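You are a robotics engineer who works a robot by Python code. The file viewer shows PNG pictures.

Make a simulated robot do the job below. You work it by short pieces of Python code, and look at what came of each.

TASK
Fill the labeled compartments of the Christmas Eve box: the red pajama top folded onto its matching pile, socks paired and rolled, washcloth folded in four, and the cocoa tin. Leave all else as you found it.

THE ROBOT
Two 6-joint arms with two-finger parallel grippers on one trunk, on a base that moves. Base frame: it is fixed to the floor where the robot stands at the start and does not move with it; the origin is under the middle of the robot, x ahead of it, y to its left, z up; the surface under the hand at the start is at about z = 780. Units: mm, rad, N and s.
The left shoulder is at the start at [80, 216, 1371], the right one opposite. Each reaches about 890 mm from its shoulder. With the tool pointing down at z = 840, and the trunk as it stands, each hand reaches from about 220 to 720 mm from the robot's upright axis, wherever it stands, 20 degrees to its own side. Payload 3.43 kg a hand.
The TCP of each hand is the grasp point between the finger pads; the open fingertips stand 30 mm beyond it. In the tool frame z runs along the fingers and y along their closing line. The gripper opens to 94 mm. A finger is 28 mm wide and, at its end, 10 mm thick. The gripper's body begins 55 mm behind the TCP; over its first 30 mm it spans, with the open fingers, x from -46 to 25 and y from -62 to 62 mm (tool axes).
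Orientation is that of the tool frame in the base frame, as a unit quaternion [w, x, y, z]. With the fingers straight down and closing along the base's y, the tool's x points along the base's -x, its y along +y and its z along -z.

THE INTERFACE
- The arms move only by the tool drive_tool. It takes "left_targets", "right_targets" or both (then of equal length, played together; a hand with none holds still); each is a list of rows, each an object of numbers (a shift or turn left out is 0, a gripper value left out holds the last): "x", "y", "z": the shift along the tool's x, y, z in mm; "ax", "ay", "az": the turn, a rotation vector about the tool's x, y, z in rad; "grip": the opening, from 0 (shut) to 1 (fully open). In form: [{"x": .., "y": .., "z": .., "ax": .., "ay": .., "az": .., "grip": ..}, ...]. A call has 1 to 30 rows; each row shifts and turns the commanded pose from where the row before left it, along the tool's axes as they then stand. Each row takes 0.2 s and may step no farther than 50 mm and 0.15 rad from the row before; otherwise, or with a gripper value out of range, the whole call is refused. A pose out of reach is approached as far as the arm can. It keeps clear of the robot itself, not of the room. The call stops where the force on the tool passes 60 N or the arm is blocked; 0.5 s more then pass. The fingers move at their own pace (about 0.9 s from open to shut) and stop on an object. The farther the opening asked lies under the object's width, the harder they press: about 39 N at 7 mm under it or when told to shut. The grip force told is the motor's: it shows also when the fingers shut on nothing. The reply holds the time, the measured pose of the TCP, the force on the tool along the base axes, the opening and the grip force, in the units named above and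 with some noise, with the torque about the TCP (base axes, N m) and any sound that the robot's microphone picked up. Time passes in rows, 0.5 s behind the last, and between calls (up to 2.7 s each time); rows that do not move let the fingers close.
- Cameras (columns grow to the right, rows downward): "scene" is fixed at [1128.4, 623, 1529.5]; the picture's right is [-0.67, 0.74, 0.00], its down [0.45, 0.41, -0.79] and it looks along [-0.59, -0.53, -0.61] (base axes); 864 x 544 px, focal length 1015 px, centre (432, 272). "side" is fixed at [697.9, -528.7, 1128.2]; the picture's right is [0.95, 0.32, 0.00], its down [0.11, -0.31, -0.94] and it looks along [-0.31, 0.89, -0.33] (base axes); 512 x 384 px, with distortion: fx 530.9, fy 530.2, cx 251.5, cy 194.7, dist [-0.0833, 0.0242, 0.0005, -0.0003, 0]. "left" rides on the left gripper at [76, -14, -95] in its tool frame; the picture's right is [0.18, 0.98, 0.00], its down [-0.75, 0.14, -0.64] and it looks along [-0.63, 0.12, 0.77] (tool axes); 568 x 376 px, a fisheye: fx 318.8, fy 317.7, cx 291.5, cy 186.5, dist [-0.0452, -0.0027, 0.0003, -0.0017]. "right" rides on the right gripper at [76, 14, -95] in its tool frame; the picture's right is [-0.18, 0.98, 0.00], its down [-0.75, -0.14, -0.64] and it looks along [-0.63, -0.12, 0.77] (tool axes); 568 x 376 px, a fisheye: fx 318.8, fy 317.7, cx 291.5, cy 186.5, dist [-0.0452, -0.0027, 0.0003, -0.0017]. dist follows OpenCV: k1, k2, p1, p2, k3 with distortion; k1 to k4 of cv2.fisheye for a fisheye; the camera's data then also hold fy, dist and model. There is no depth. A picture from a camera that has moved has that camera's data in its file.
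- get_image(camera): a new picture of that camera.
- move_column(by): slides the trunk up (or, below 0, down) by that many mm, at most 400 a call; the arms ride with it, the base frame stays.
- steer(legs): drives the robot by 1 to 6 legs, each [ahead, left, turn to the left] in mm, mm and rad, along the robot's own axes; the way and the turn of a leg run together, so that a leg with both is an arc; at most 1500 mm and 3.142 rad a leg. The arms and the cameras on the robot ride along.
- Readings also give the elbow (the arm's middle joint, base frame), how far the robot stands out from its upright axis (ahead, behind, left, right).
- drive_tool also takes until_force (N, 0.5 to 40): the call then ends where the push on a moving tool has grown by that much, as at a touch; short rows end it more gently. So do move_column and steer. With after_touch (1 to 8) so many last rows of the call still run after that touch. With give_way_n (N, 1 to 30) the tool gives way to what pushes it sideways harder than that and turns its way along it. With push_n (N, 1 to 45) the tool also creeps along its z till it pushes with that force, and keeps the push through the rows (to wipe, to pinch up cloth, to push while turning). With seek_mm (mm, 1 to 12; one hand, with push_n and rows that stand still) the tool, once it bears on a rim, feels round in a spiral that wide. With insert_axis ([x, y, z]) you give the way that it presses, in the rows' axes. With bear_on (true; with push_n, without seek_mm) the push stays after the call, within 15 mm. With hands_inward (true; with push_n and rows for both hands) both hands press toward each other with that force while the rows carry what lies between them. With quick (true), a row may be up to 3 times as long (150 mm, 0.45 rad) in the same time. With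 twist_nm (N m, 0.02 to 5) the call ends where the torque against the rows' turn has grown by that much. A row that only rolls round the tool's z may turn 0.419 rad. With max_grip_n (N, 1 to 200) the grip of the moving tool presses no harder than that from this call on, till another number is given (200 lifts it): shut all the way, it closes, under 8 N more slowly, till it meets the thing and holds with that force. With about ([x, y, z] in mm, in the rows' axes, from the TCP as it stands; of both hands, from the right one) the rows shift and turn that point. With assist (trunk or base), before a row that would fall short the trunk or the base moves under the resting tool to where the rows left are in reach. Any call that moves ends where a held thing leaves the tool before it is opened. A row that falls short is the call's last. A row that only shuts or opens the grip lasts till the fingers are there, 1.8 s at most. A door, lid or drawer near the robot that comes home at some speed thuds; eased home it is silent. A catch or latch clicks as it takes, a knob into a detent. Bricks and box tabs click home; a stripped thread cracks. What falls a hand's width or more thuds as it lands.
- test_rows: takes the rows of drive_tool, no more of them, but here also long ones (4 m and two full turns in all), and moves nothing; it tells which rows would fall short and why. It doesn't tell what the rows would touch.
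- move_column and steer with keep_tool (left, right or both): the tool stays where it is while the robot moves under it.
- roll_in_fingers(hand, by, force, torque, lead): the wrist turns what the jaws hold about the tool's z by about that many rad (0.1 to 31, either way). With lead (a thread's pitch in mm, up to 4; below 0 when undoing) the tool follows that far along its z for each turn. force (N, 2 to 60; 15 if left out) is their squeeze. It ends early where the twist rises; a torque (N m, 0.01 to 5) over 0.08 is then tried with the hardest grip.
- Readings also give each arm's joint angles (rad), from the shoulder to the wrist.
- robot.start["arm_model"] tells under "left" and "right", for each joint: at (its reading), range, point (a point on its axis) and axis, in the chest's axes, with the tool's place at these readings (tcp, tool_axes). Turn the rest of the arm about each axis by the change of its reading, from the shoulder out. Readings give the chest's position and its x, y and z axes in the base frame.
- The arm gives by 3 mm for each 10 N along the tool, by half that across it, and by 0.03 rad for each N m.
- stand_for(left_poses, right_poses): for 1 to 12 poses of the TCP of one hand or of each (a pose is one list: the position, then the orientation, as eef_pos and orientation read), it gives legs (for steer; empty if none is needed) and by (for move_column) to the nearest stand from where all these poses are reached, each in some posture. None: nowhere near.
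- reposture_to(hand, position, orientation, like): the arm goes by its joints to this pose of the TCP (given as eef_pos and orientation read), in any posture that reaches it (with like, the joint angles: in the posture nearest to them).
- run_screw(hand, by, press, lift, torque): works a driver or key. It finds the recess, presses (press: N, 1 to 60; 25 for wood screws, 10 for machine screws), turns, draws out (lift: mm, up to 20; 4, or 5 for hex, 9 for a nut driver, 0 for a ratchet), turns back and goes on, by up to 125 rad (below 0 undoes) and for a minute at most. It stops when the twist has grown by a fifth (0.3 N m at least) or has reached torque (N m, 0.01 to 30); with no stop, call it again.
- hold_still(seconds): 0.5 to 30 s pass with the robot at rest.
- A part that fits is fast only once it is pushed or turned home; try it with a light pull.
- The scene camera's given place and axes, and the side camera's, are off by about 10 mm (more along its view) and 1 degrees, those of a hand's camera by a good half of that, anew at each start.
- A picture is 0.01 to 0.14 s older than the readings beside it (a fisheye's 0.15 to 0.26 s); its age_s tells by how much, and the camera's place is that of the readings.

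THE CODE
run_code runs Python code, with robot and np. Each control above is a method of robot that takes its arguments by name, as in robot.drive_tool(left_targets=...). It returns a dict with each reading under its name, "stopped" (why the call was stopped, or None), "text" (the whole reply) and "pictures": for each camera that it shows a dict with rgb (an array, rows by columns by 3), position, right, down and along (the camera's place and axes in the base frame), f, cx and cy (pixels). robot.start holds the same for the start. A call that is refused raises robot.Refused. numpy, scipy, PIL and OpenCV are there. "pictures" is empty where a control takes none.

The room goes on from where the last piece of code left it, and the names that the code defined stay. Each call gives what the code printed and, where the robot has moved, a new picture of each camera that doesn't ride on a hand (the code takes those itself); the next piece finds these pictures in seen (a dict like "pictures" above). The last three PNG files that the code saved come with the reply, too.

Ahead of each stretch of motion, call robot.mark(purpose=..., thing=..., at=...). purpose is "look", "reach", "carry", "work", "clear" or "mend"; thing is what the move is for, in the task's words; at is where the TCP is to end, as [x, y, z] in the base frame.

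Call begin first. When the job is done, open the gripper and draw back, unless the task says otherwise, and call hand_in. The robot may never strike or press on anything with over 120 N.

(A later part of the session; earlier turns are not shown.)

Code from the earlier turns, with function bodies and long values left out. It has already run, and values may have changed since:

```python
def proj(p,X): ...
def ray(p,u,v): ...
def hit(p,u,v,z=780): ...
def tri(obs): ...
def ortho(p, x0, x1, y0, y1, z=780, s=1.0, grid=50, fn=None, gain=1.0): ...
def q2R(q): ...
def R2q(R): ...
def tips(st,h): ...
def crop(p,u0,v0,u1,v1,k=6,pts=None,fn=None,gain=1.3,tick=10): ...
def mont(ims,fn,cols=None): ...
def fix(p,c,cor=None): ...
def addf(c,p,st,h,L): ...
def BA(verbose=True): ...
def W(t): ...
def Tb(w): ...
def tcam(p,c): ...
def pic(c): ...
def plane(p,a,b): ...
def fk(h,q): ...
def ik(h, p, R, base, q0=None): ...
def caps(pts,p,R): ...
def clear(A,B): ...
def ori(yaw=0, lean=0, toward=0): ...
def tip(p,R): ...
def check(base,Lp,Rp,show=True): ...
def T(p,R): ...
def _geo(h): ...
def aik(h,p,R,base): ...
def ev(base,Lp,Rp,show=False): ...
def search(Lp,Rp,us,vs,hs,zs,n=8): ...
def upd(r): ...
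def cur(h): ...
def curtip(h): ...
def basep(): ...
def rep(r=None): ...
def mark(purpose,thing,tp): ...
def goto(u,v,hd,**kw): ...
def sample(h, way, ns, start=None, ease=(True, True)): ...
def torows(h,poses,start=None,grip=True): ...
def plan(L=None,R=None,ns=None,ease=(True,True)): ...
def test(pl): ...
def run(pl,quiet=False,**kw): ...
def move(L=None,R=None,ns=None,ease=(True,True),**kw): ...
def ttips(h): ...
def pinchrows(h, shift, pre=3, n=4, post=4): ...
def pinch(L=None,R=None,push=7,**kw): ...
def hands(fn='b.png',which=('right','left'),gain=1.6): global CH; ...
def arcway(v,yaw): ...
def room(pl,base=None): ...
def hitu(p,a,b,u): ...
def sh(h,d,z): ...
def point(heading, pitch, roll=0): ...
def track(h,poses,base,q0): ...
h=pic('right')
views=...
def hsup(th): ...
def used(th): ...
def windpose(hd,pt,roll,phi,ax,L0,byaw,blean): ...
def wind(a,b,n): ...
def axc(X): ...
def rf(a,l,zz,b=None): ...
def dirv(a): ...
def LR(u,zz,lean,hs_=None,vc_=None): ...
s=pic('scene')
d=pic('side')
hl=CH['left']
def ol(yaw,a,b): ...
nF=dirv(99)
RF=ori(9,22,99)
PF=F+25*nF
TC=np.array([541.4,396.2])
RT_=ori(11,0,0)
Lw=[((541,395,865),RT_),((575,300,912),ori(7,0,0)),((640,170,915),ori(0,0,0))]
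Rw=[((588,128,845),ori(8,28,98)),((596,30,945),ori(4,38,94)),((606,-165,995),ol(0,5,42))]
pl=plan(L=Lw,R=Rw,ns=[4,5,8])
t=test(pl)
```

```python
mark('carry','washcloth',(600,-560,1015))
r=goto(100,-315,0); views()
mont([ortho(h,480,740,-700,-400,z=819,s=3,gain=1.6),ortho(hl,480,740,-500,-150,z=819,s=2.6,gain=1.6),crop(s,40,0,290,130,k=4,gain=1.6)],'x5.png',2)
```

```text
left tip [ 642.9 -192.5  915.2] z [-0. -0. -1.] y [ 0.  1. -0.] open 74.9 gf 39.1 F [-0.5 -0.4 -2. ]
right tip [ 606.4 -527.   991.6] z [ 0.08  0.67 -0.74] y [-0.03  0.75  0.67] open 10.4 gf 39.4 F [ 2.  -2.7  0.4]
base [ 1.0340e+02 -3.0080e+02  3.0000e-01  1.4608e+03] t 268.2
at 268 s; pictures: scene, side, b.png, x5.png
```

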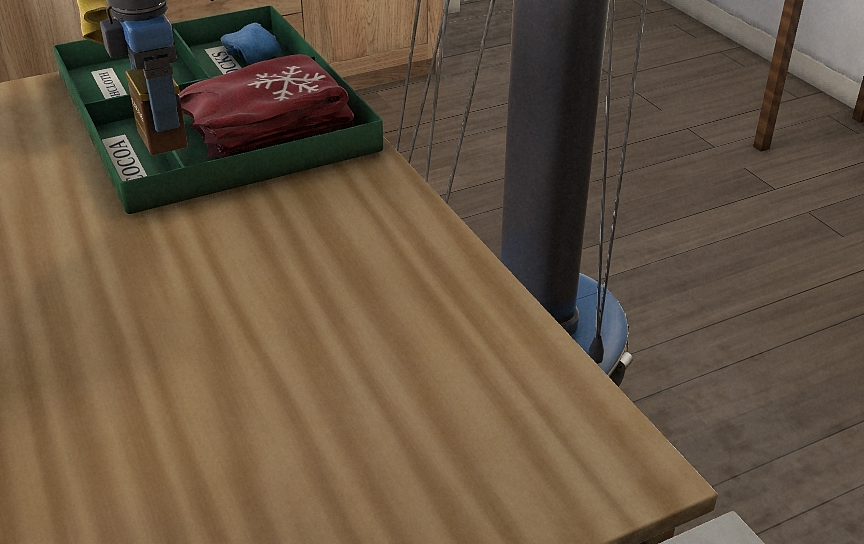

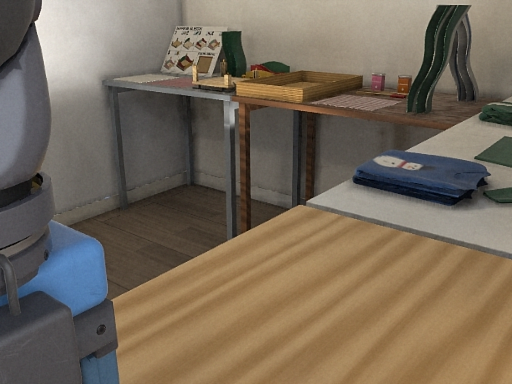

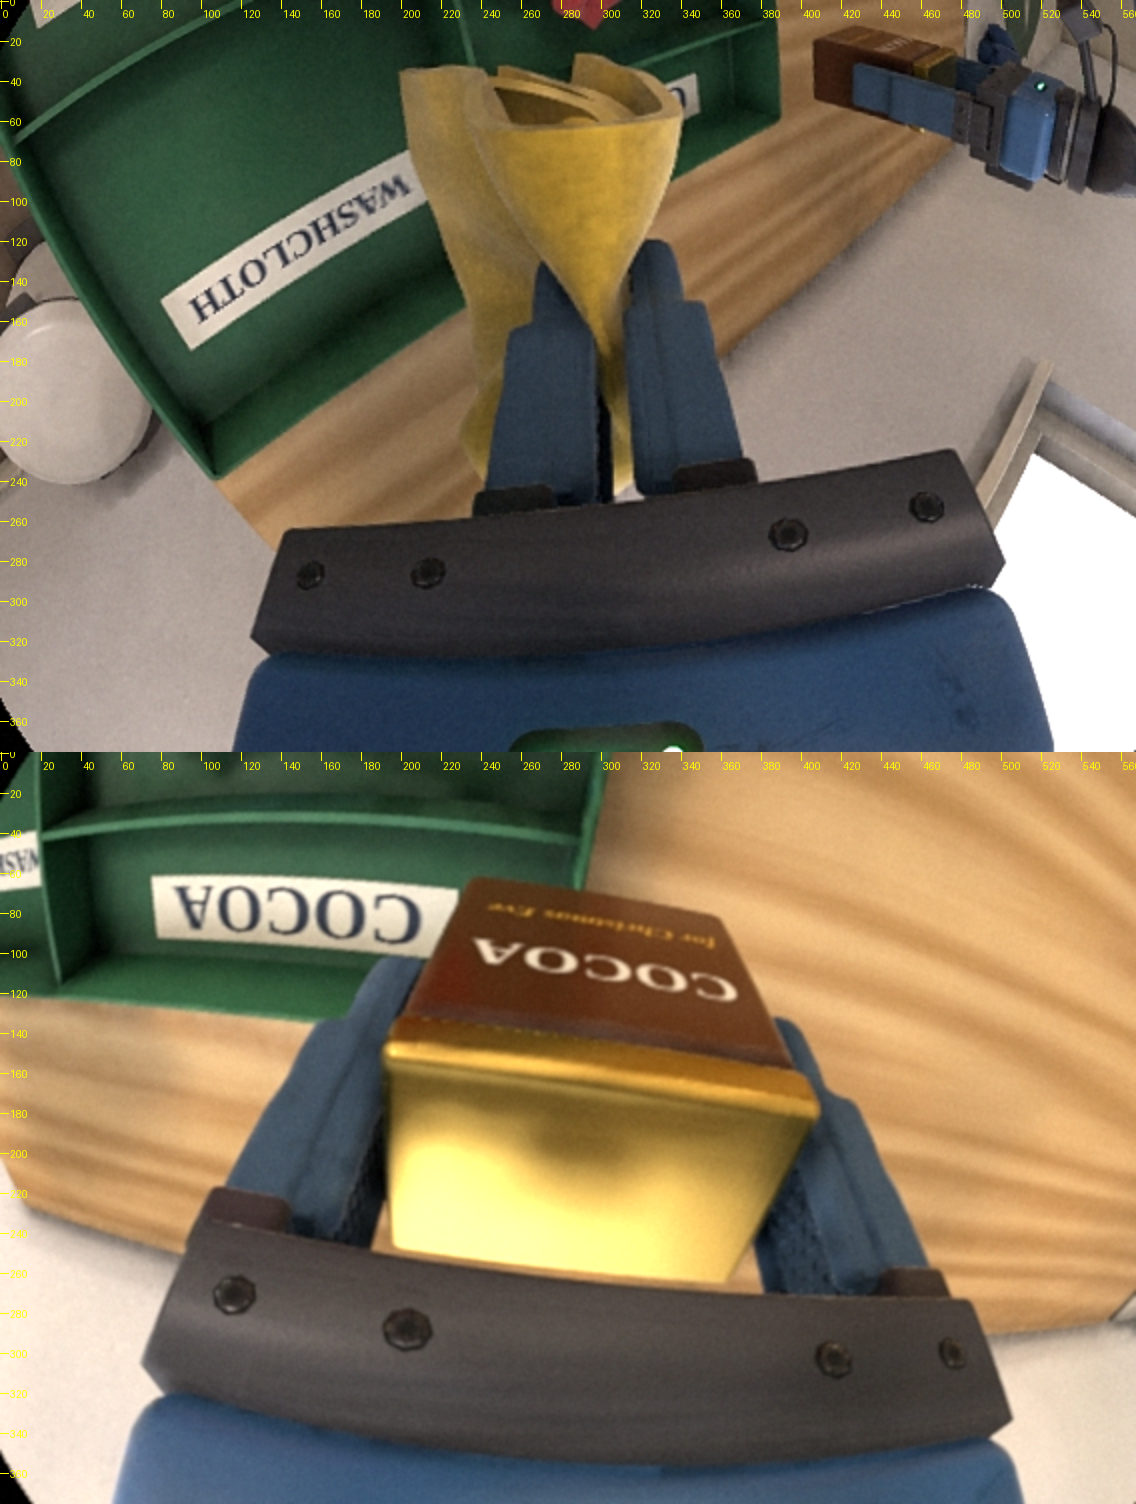

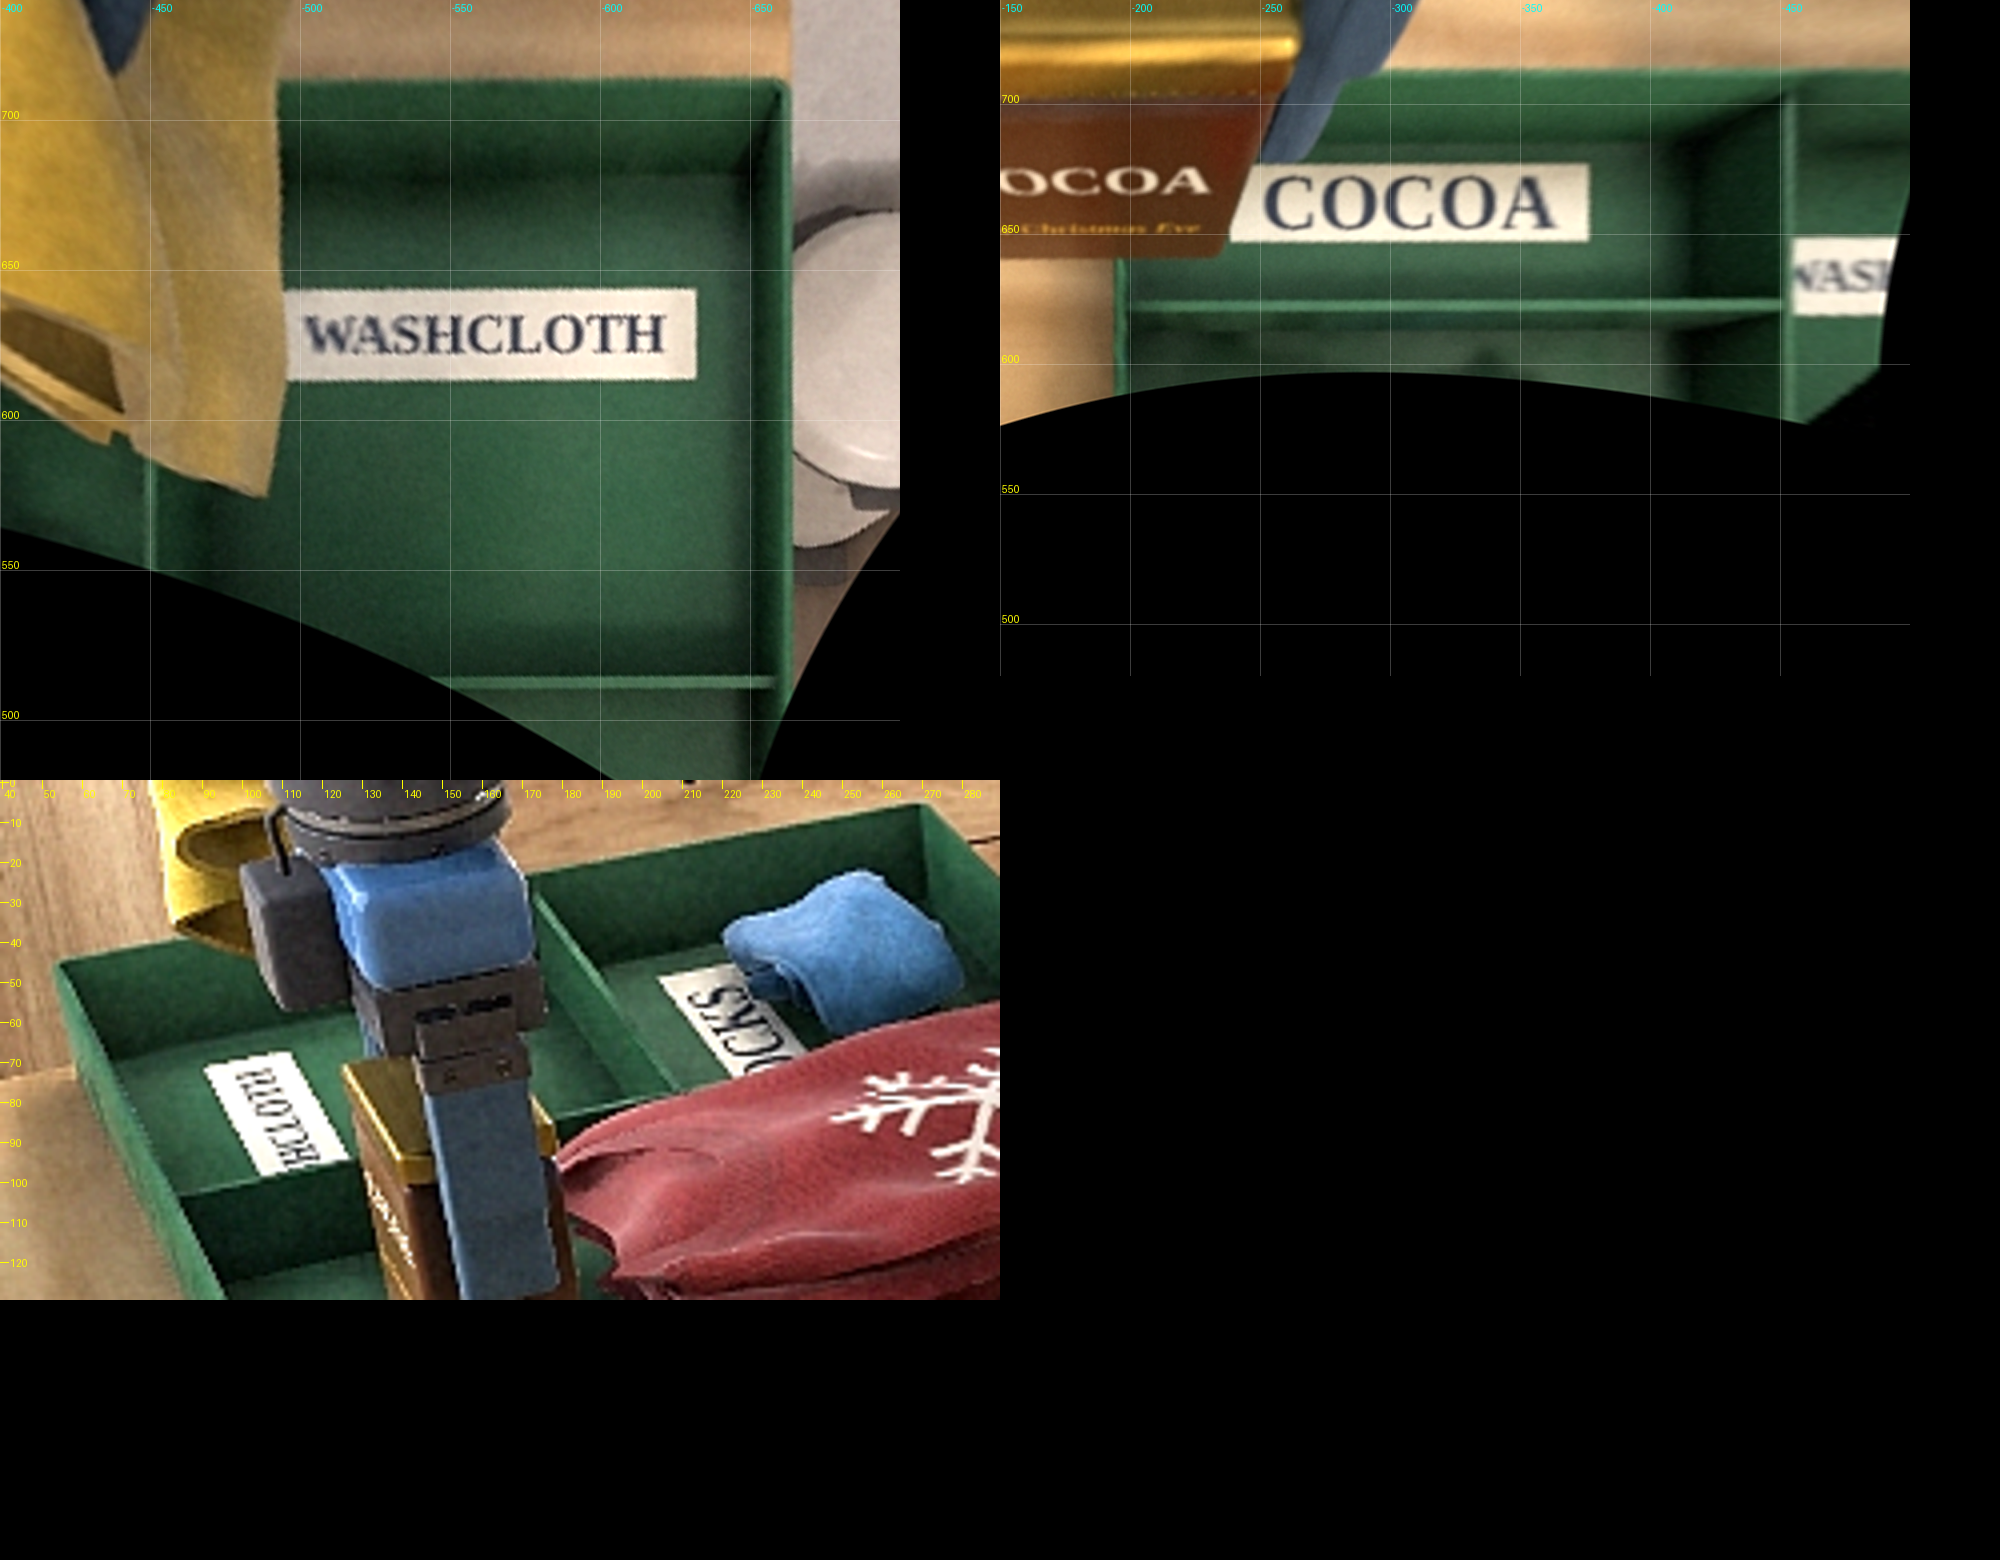

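```python
mark('carry','washcloth',(600,-599,822))
Rw=[((600,-508,925),ol(0,4,44)),((600,-503,886),ol(0,3,45)),((600,-534,872),ol(0,3,44)),((600,-566,842),ol(0,3,37)),((600,-586,797),ol(0,3,28))]
pl=plan(R=Rw,ns=[3,3,3,3,4]); t=test(pl)
ev(basep(),[cur('left')]*5,[T(*w[:2]) for w in Rw],True)
if 'every row' in t:
    r=run(pl); views()
    mont([ortho(h,480,740,-700,-400,z=795,s=3,gain=1.6),crop(s,40,0,290,130,k=4,gain=1.6)],'x6.png',2)
```

```text
rows 16 model [9.00e-02 2.64e+02]
every row is in reach
L m 0.26 D 566.37 yaw -0.23 q2 0.34 q4 1.41 q6 1.75 q7 -0.23 e[ 332. -120. 1131.] | R m 0.21 D 565.53 yaw -0.37 q2 0.21 q4 1.42 q6 1.80 q7 -0.26 e[ 288. -556. 1114.] | clear 264
L m 0.26 D 566.37 yaw -0.23 q2 0.34 q4 1.41 q6 1.75 q7 -0.23 e[ 332. -120. 1131.] | R m 0.29 D 595.46 yaw -0.37 q2 0.23 q4 1.25 q6 1.71 q7 -0.34 e[ 296. -558. 1117.] | clear 271
L m 0.26 D 566.37 yaw -0.23 q2 0.34 q4 1.41 q6 1.75 q7 -0.23 e[ 332. -120. 1131.] | R m 0.30 D 610.85 yaw -0.43 q2 0.28 q4 1.15 q6 1.71 q7 -0.42 e[ 307. -571. 1122.] | clear 303
L m 0.26 D 566.37 yaw -0.23 q2 0.34 q4 1.41 q6 1.75 q7 -0.23 e[ 332. -120. 1131.] | R m 0.38 D 621.57 yaw -0.45 q2 0.30 q4 1.08 q6 1.63 q7 -0.48 e[ 313. -577. 1126.] | clear 313
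L m 0.26 D 566.37 yaw -0.23 q2 0.34 q4 1.41 q6 1.75 q7 -0.23 e[ 332. -120. 1131.] | R m 0.48 D 635.87 yaw -0.42 q2 0.31 q4 0.97 q6 1.47 q7 -0.51 e[ 319. -576. 1128.] | clear 313
["right joints allow a turn about the tool's z of: [3.491, -2.443]"]
left tip [ 642.2 -190.7  915.4] z [-0.   -0.01 -1.  ] y [ 0.    1.   -0.01] open 74.9 gf 39.0 F [ 0.7 -0.2 -1.1]
right tip [ 600.2 -584.1  799.8] z [ 0.05  0.48 -0.88] y [-0.02  0.88  0.48] open 10.1 gf 39.5 F [ 1.5 -2.4  6.9]
base [ 1.0340e+02 -3.0060e+02  3.0000e-01  1.4607e+03] t 271.8
at 272 s; pictures: scene, side, b.png, x6.png
```

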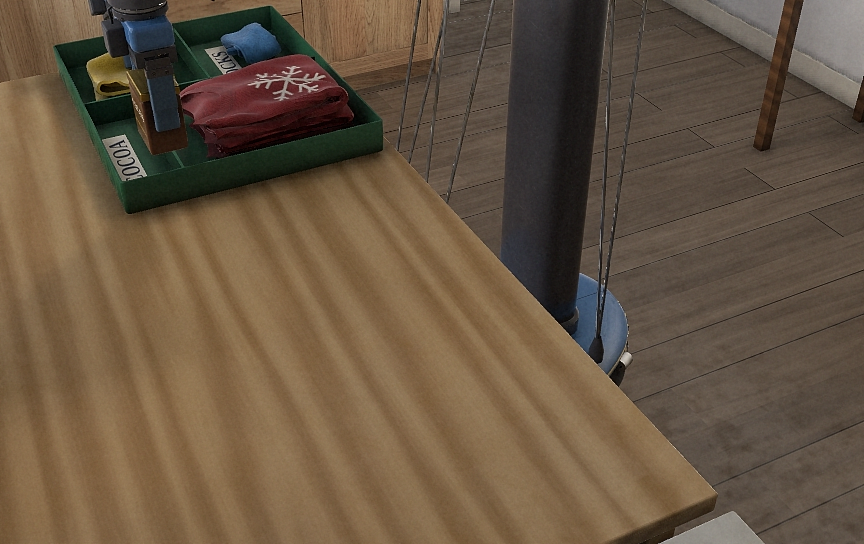

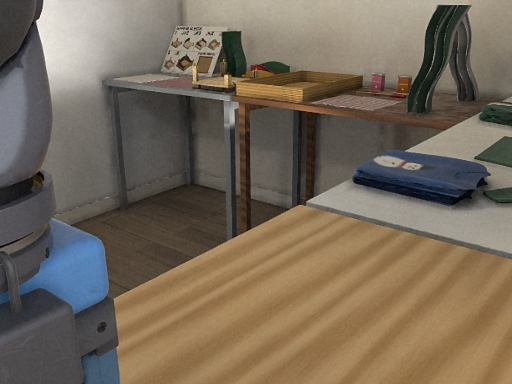

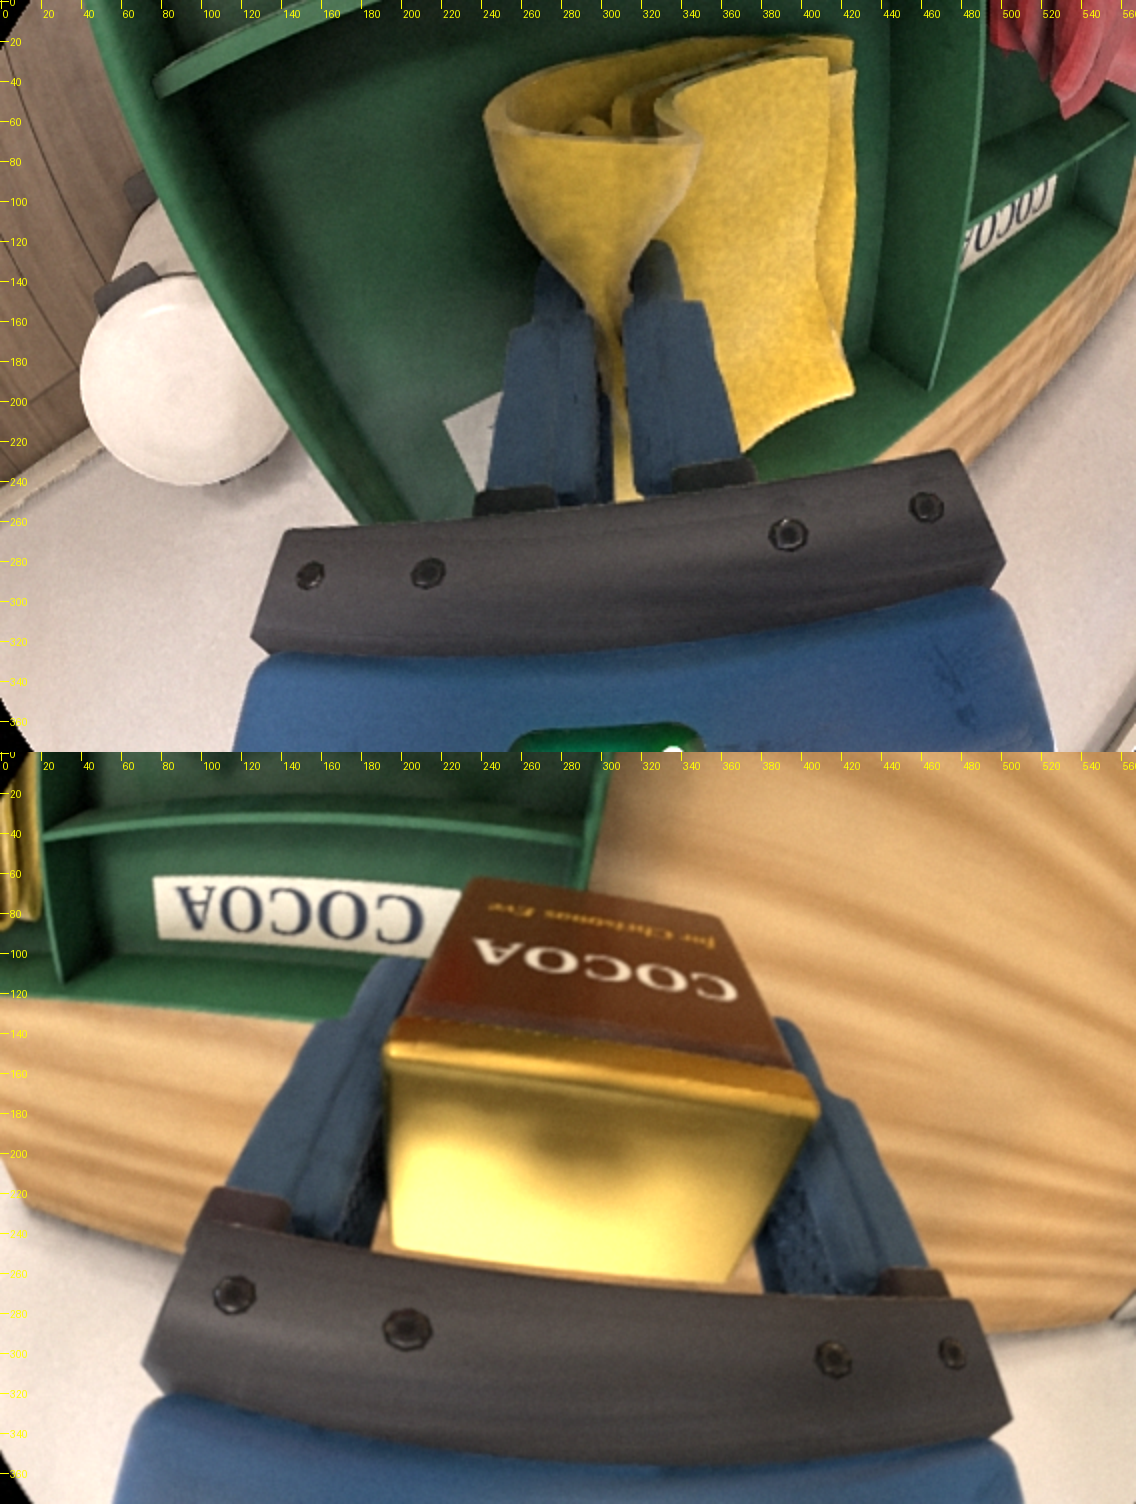

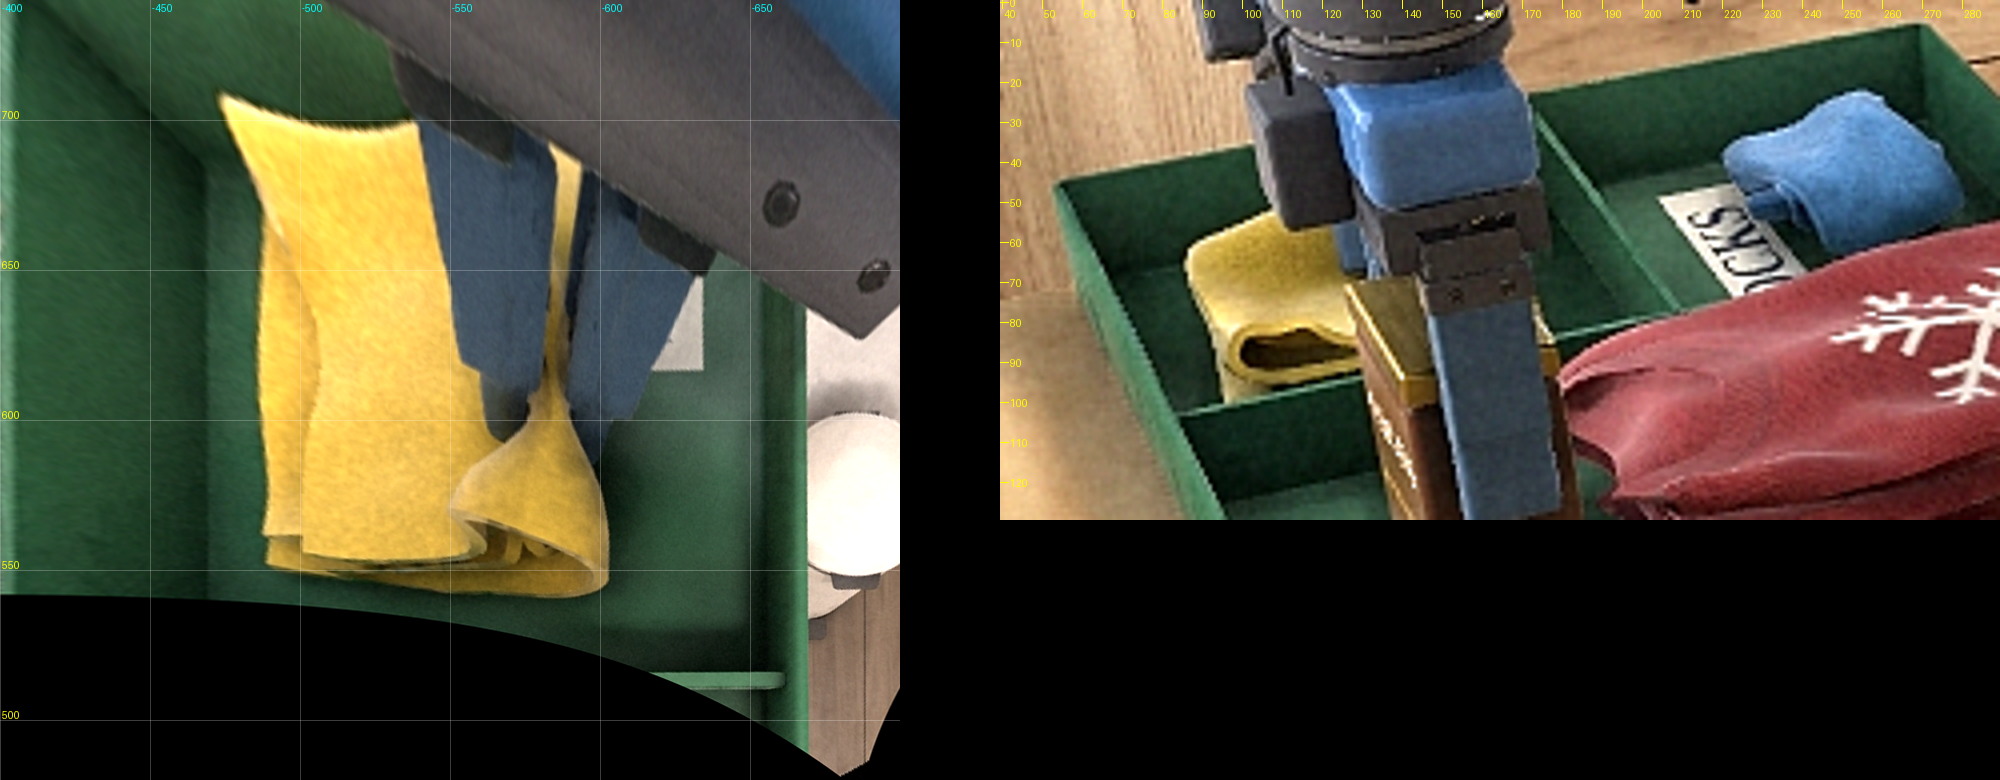

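```python
mark('clear','washcloth',(400,-570,990))
RLc=ori(0,0,0); tL=curtip('left')
Rw=[((600,-586,807),ol(0,3,26),40),((600,-588,811),ol(0,3,25),42),((598,-606,862),ol(0,3,20),46),((510,-595,935),ol(0,10,10),60),((410,-570,955),ol(0,20,0),70)]
Lw=[(tL,RLc),(tL,RLc),((646,-215,914),RLc),((659,-295,900),RLc),((663,-322,878),RLc)]
pl=plan(L=Lw,R=Rw,ns=[4,2,4,4,5]); t=test(pl)
if 'every row' in t:
    r=run(pl); views()
    mont([ortho(h,330,740,-700,-400,z=800,s=2.6,gain=1.6),crop(s,40,0,290,130,k=4,gain=1.6)],'x7.png',2)
```

```text
rows 19 model [1.9000e-01 2.3289e+02]
right hand would fall short: row 18, 19 (row 18: the arm would meet the robot's body; short by 17.0 mm and 0.035 rad; no clear posture reaches the last pose from here; it does with the base -71.0 mm ahead and 71.0 to the left; it does with the tool turned by [-0.227, 0.087, -0.087] rad about the base axes; with assist the robot looks for a place from which the rows are in reach)
at 272 s; pictures: scene, side
```

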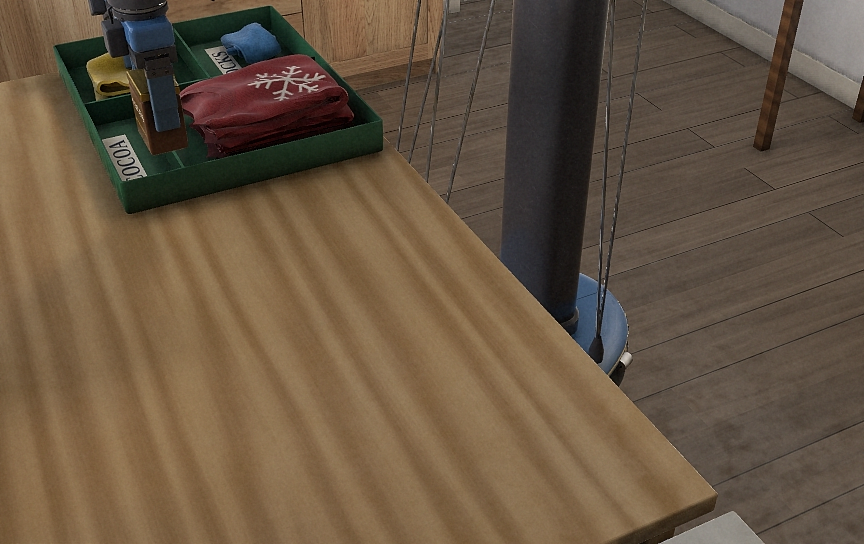

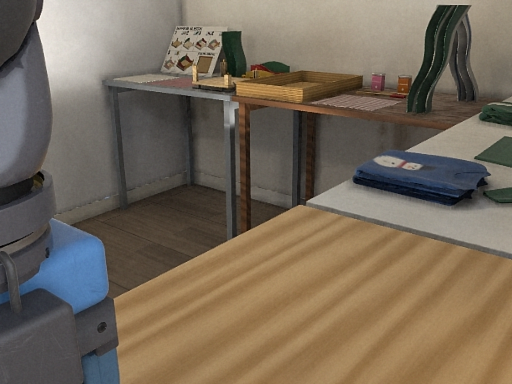

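```python
Rw=[((600,-586,807),ol(0,3,26),40),((600,-588,811),ol(0,3,25),42),((598,-606,862),ol(0,3,20),46),((520,-612,920),ol(0,5,12),60),((425,-610,930),ol(0,7,5),76)]
pl=plan(L=Lw,R=Rw,ns=[4,2,4,4,5]); t=test(pl)
if 'every row' in t:
    r=run(pl); views()
    mont([ortho(h,330,740,-700,-400,z=800,s=2.6,gain=1.6),crop(s,40,0,290,130,k=4,gain=1.6)],'x7.png',2)
```

```text
rows 19 model [1.5000e-01 2.4899e+02]
every row is in reach
["left joints allow a turn about the tool's z of: [3.316, -2.443]", "right joints allow a turn about the tool's z of: [3.316, -2.443]"]
left tip [ 663.4 -322.2  877.4] z [ 0.  0. -1.] y [0. 1. 0.] open 74.9 gf 38.3 F [-1.2 -0.1 -0.2]
right tip [ 424.3 -609.1  928.6] z [ 0.12  0.08 -0.99] y [0.   1.   0.08] open 75.6 gf 0.0 F [-0.8  3.3  1.9]
base [ 1.0340e+02 -3.0060e+02  3.0000e-01  1.4607e+03] t 276.1
at 276 s; pictures: scene, side, b.png, x7.png
```

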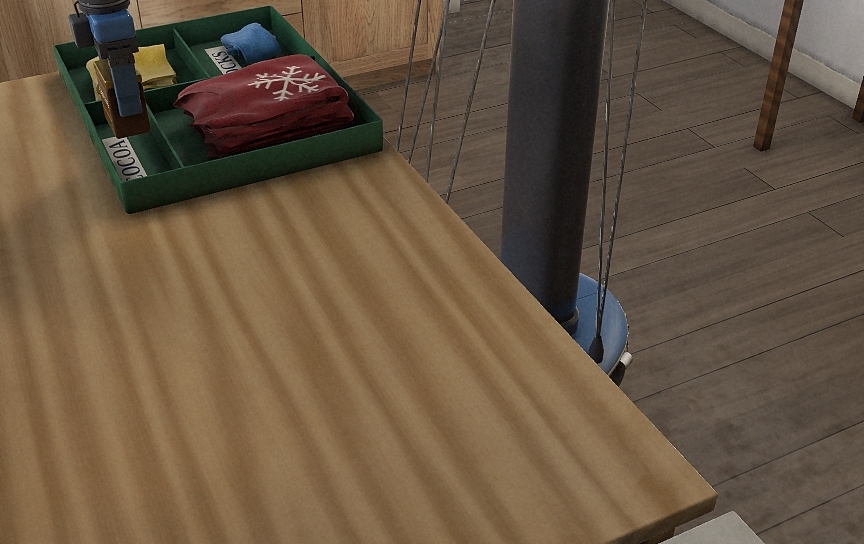

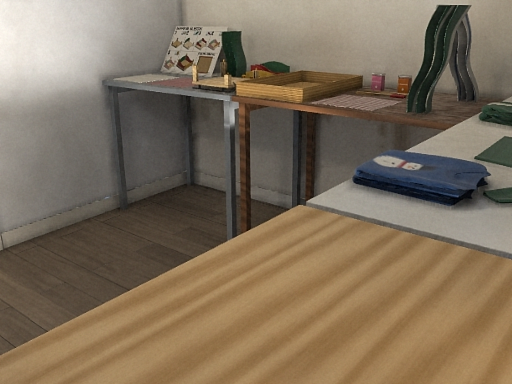

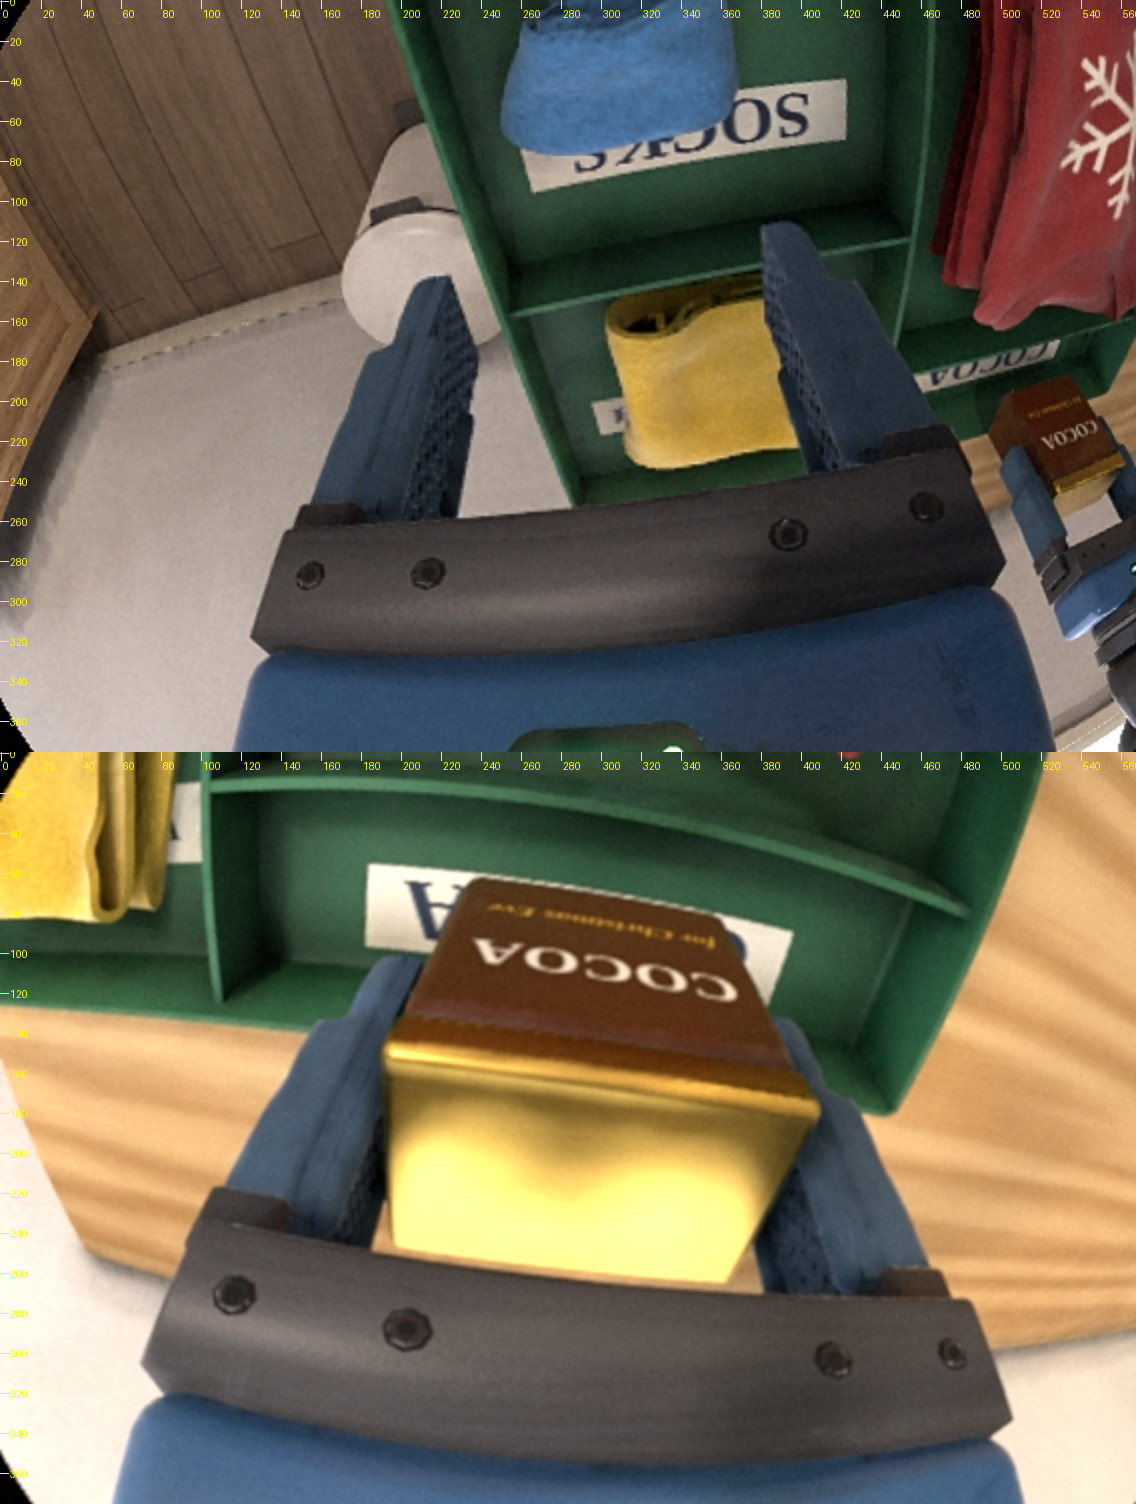

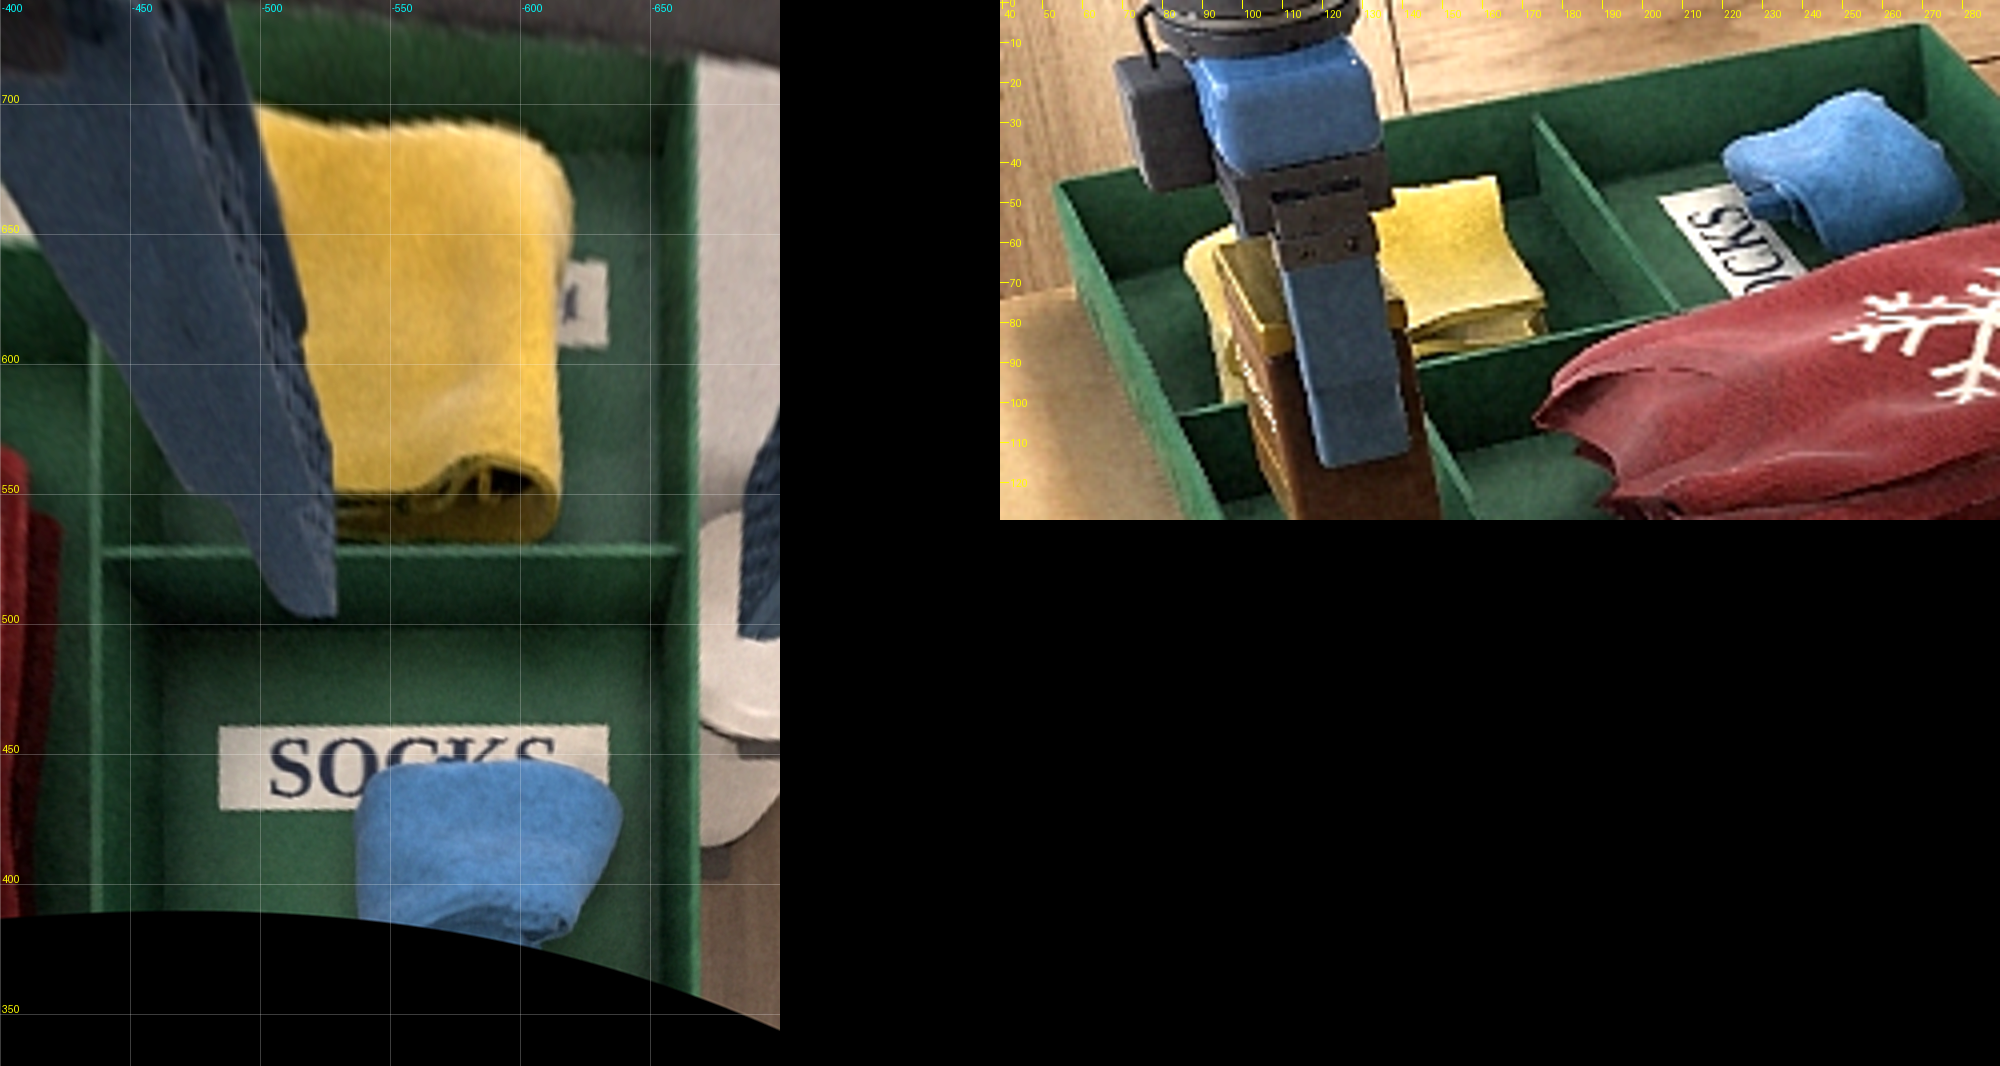

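```python
mont([crop(h,290,125,410,245,k=8,gain=1.5),crop(h,240,0,380,90,k=7,gain=1.7),crop(hl,0,0,110,100,k=8,gain=1.2),crop(s,205,10,295,75,k=11,gain=1.7)],'x8.png',2)
print(tri([(s,162,44),(h,303,160)]))
for zz in (810,820,830,840): print(hit(s,162,44,zz).round(0),hit(h,306,166,zz).round(0), hit(s,253,23,zz).round(0))
```

```text
(array([ 540.9585482 , -615.47104708,  810.08588273]), [3.5913423392872734, 3.5913423392873356])
[ 542. -622.  810.] [ 546. -612.  810.] [ 381. -634.  810.]
[ 547. -600.  820.] [ 536. -612.  820.] [ 388. -611.  820.]
[ 551. -577.  830.] [ 527. -612.  830.] [ 394. -589.  830.]
[ 555. -555.  840.] [ 518. -612.  840.] [ 401. -566.  840.]
at 276 s; pictures: x8.png
```

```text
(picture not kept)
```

```python
mark('carry','cocoa tin',(663,-322,851))
pl=plan(L=[((663.3,-322,827),RLc)],ns=[4]); t=test(pl)
if 'every row' in t:
    r=run(pl)
    if not r['stopped']:
        r=upd(robot.drive_tool(left_targets=[dict(z=3.)]*3,until_force=5)); rep(r); hands()
```

```text
rows 4 model [1.5000e-01 2.5525e+02]
every row is in reach
["left joints allow a turn about the tool's z of: [3.316, -2.443]"]
left tip [ 663.2 -321.9  827.6] z [-0.  0. -1.] y [0. 1. 0.] open 74.9 gf 38.7 F [-0.9 -0.4 -1. ]
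right tip [ 424.8 -609.2  928.4] z [ 0.12  0.08 -0.99] y [0.   1.   0.08] open 75.6 gf 0.1 F [-0.7  3.5  1.9]
base [ 1.0340e+02 -3.0060e+02  3.0000e-01  1.4607e+03] t 277.1
STOPPED stopped in row 3 (left hand): the force on the tool changed by as much as was asked; the commanded pose now lies on the row's line, as far along as the tool got
["left joints allow a turn about the tool's z of: [3.316, -2.443]", "stopped in row 3 (left hand): the force on the tool changed by as much as was asked; the commanded pose now lies on the row's line, as far along as the tool got"]
left tip [ 663.4 -321.7  822. ] z [-0.  0. -1.] y [0. 1. 0.] open 74.9 gf 38.2 F [-0.3 -0.9 -1.6]
right tip [ 424.9 -609.1  928.3] z [ 0.12  0.08 -0.99] y [0.   1.   0.08] open 75.6 gf 0.0 F [-1.8  0.6  1.9]
base [ 1.0340e+02 -3.0060e+02  3.0000e-01  1.4606e+03] t 278.4
at 278 s; pictures: scene, side, b.png
```

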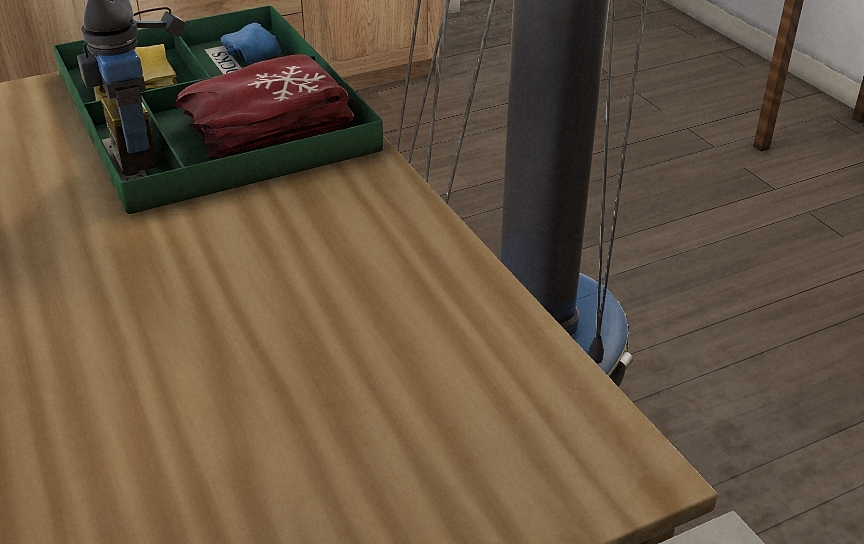

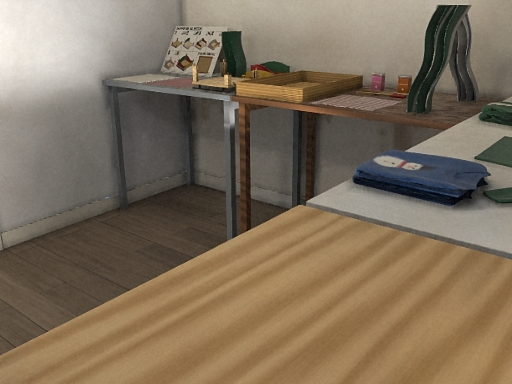

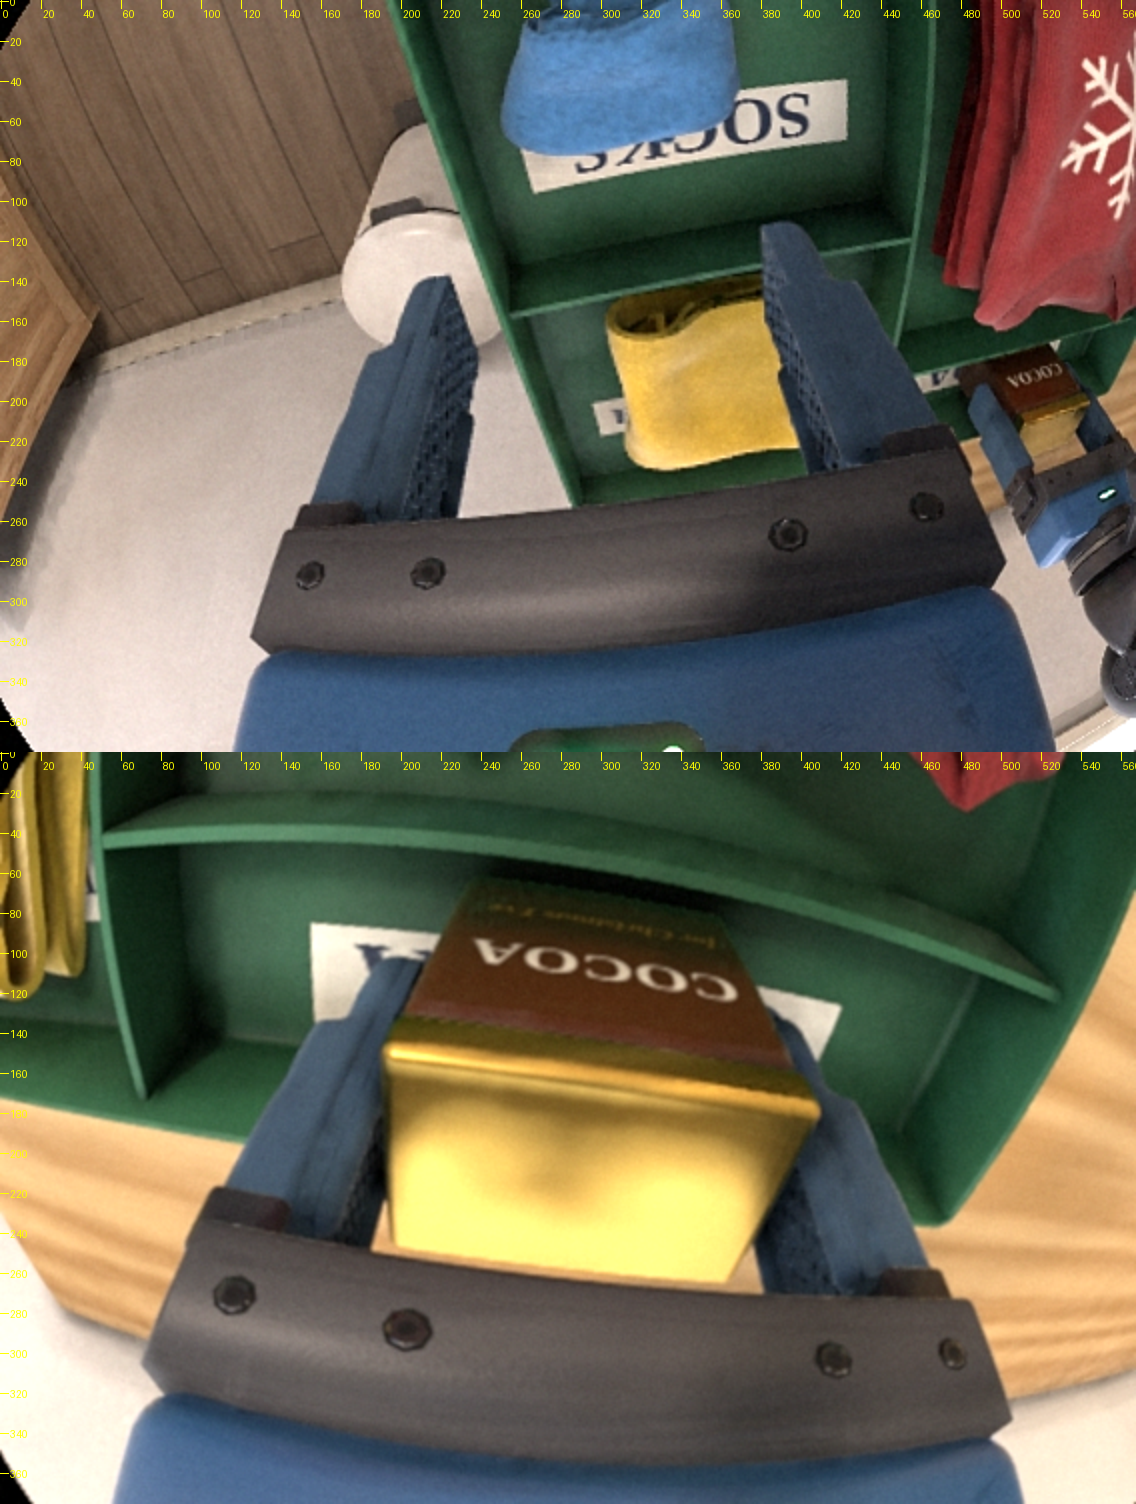

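```python
mark('clear','cocoa tin',(490,-230,1030))
tL=curtip('left'); tR=curtip('right'); RRc=cur('right')[1]
Lw=[(tL,RLc,94),(tL,RLc,94),((663,-322,895),RLc),((600,-290,970),ol(0,10,-4)),((490,-230,1005),ol(0,20,-8))]
Rw=[(tR,RRc),(tR,RRc),((428,-613,945),ol(0,11,5),85),((438,-625,980),ol(0,18,5),94),((448,-635,1005),ol(0,24,5),94)]
pl=plan(L=Lw,R=Rw,ns=[2,3,4,4,5]); t=test(pl)
if 'every row' in t:
    r=run(pl); views()
    crop(s,40,0,400,225,k=5,gain=1.5,tick=20,fn='x9.png')
```

```text
rows 18 model [1.2000e-01 2.5596e+02]
right hand would fall short: row 9, 10, 11, 12, 13, 14, 15, 16, 17 (row 9: the arm would meet the robot's body; short by 5.0 mm and 0.017 rad; the last pose is in reach with the trunk moved by -50.0 mm; with assist the robot looks for a place from which the rows are in reach)
at 278 s; pictures: scene, side
```

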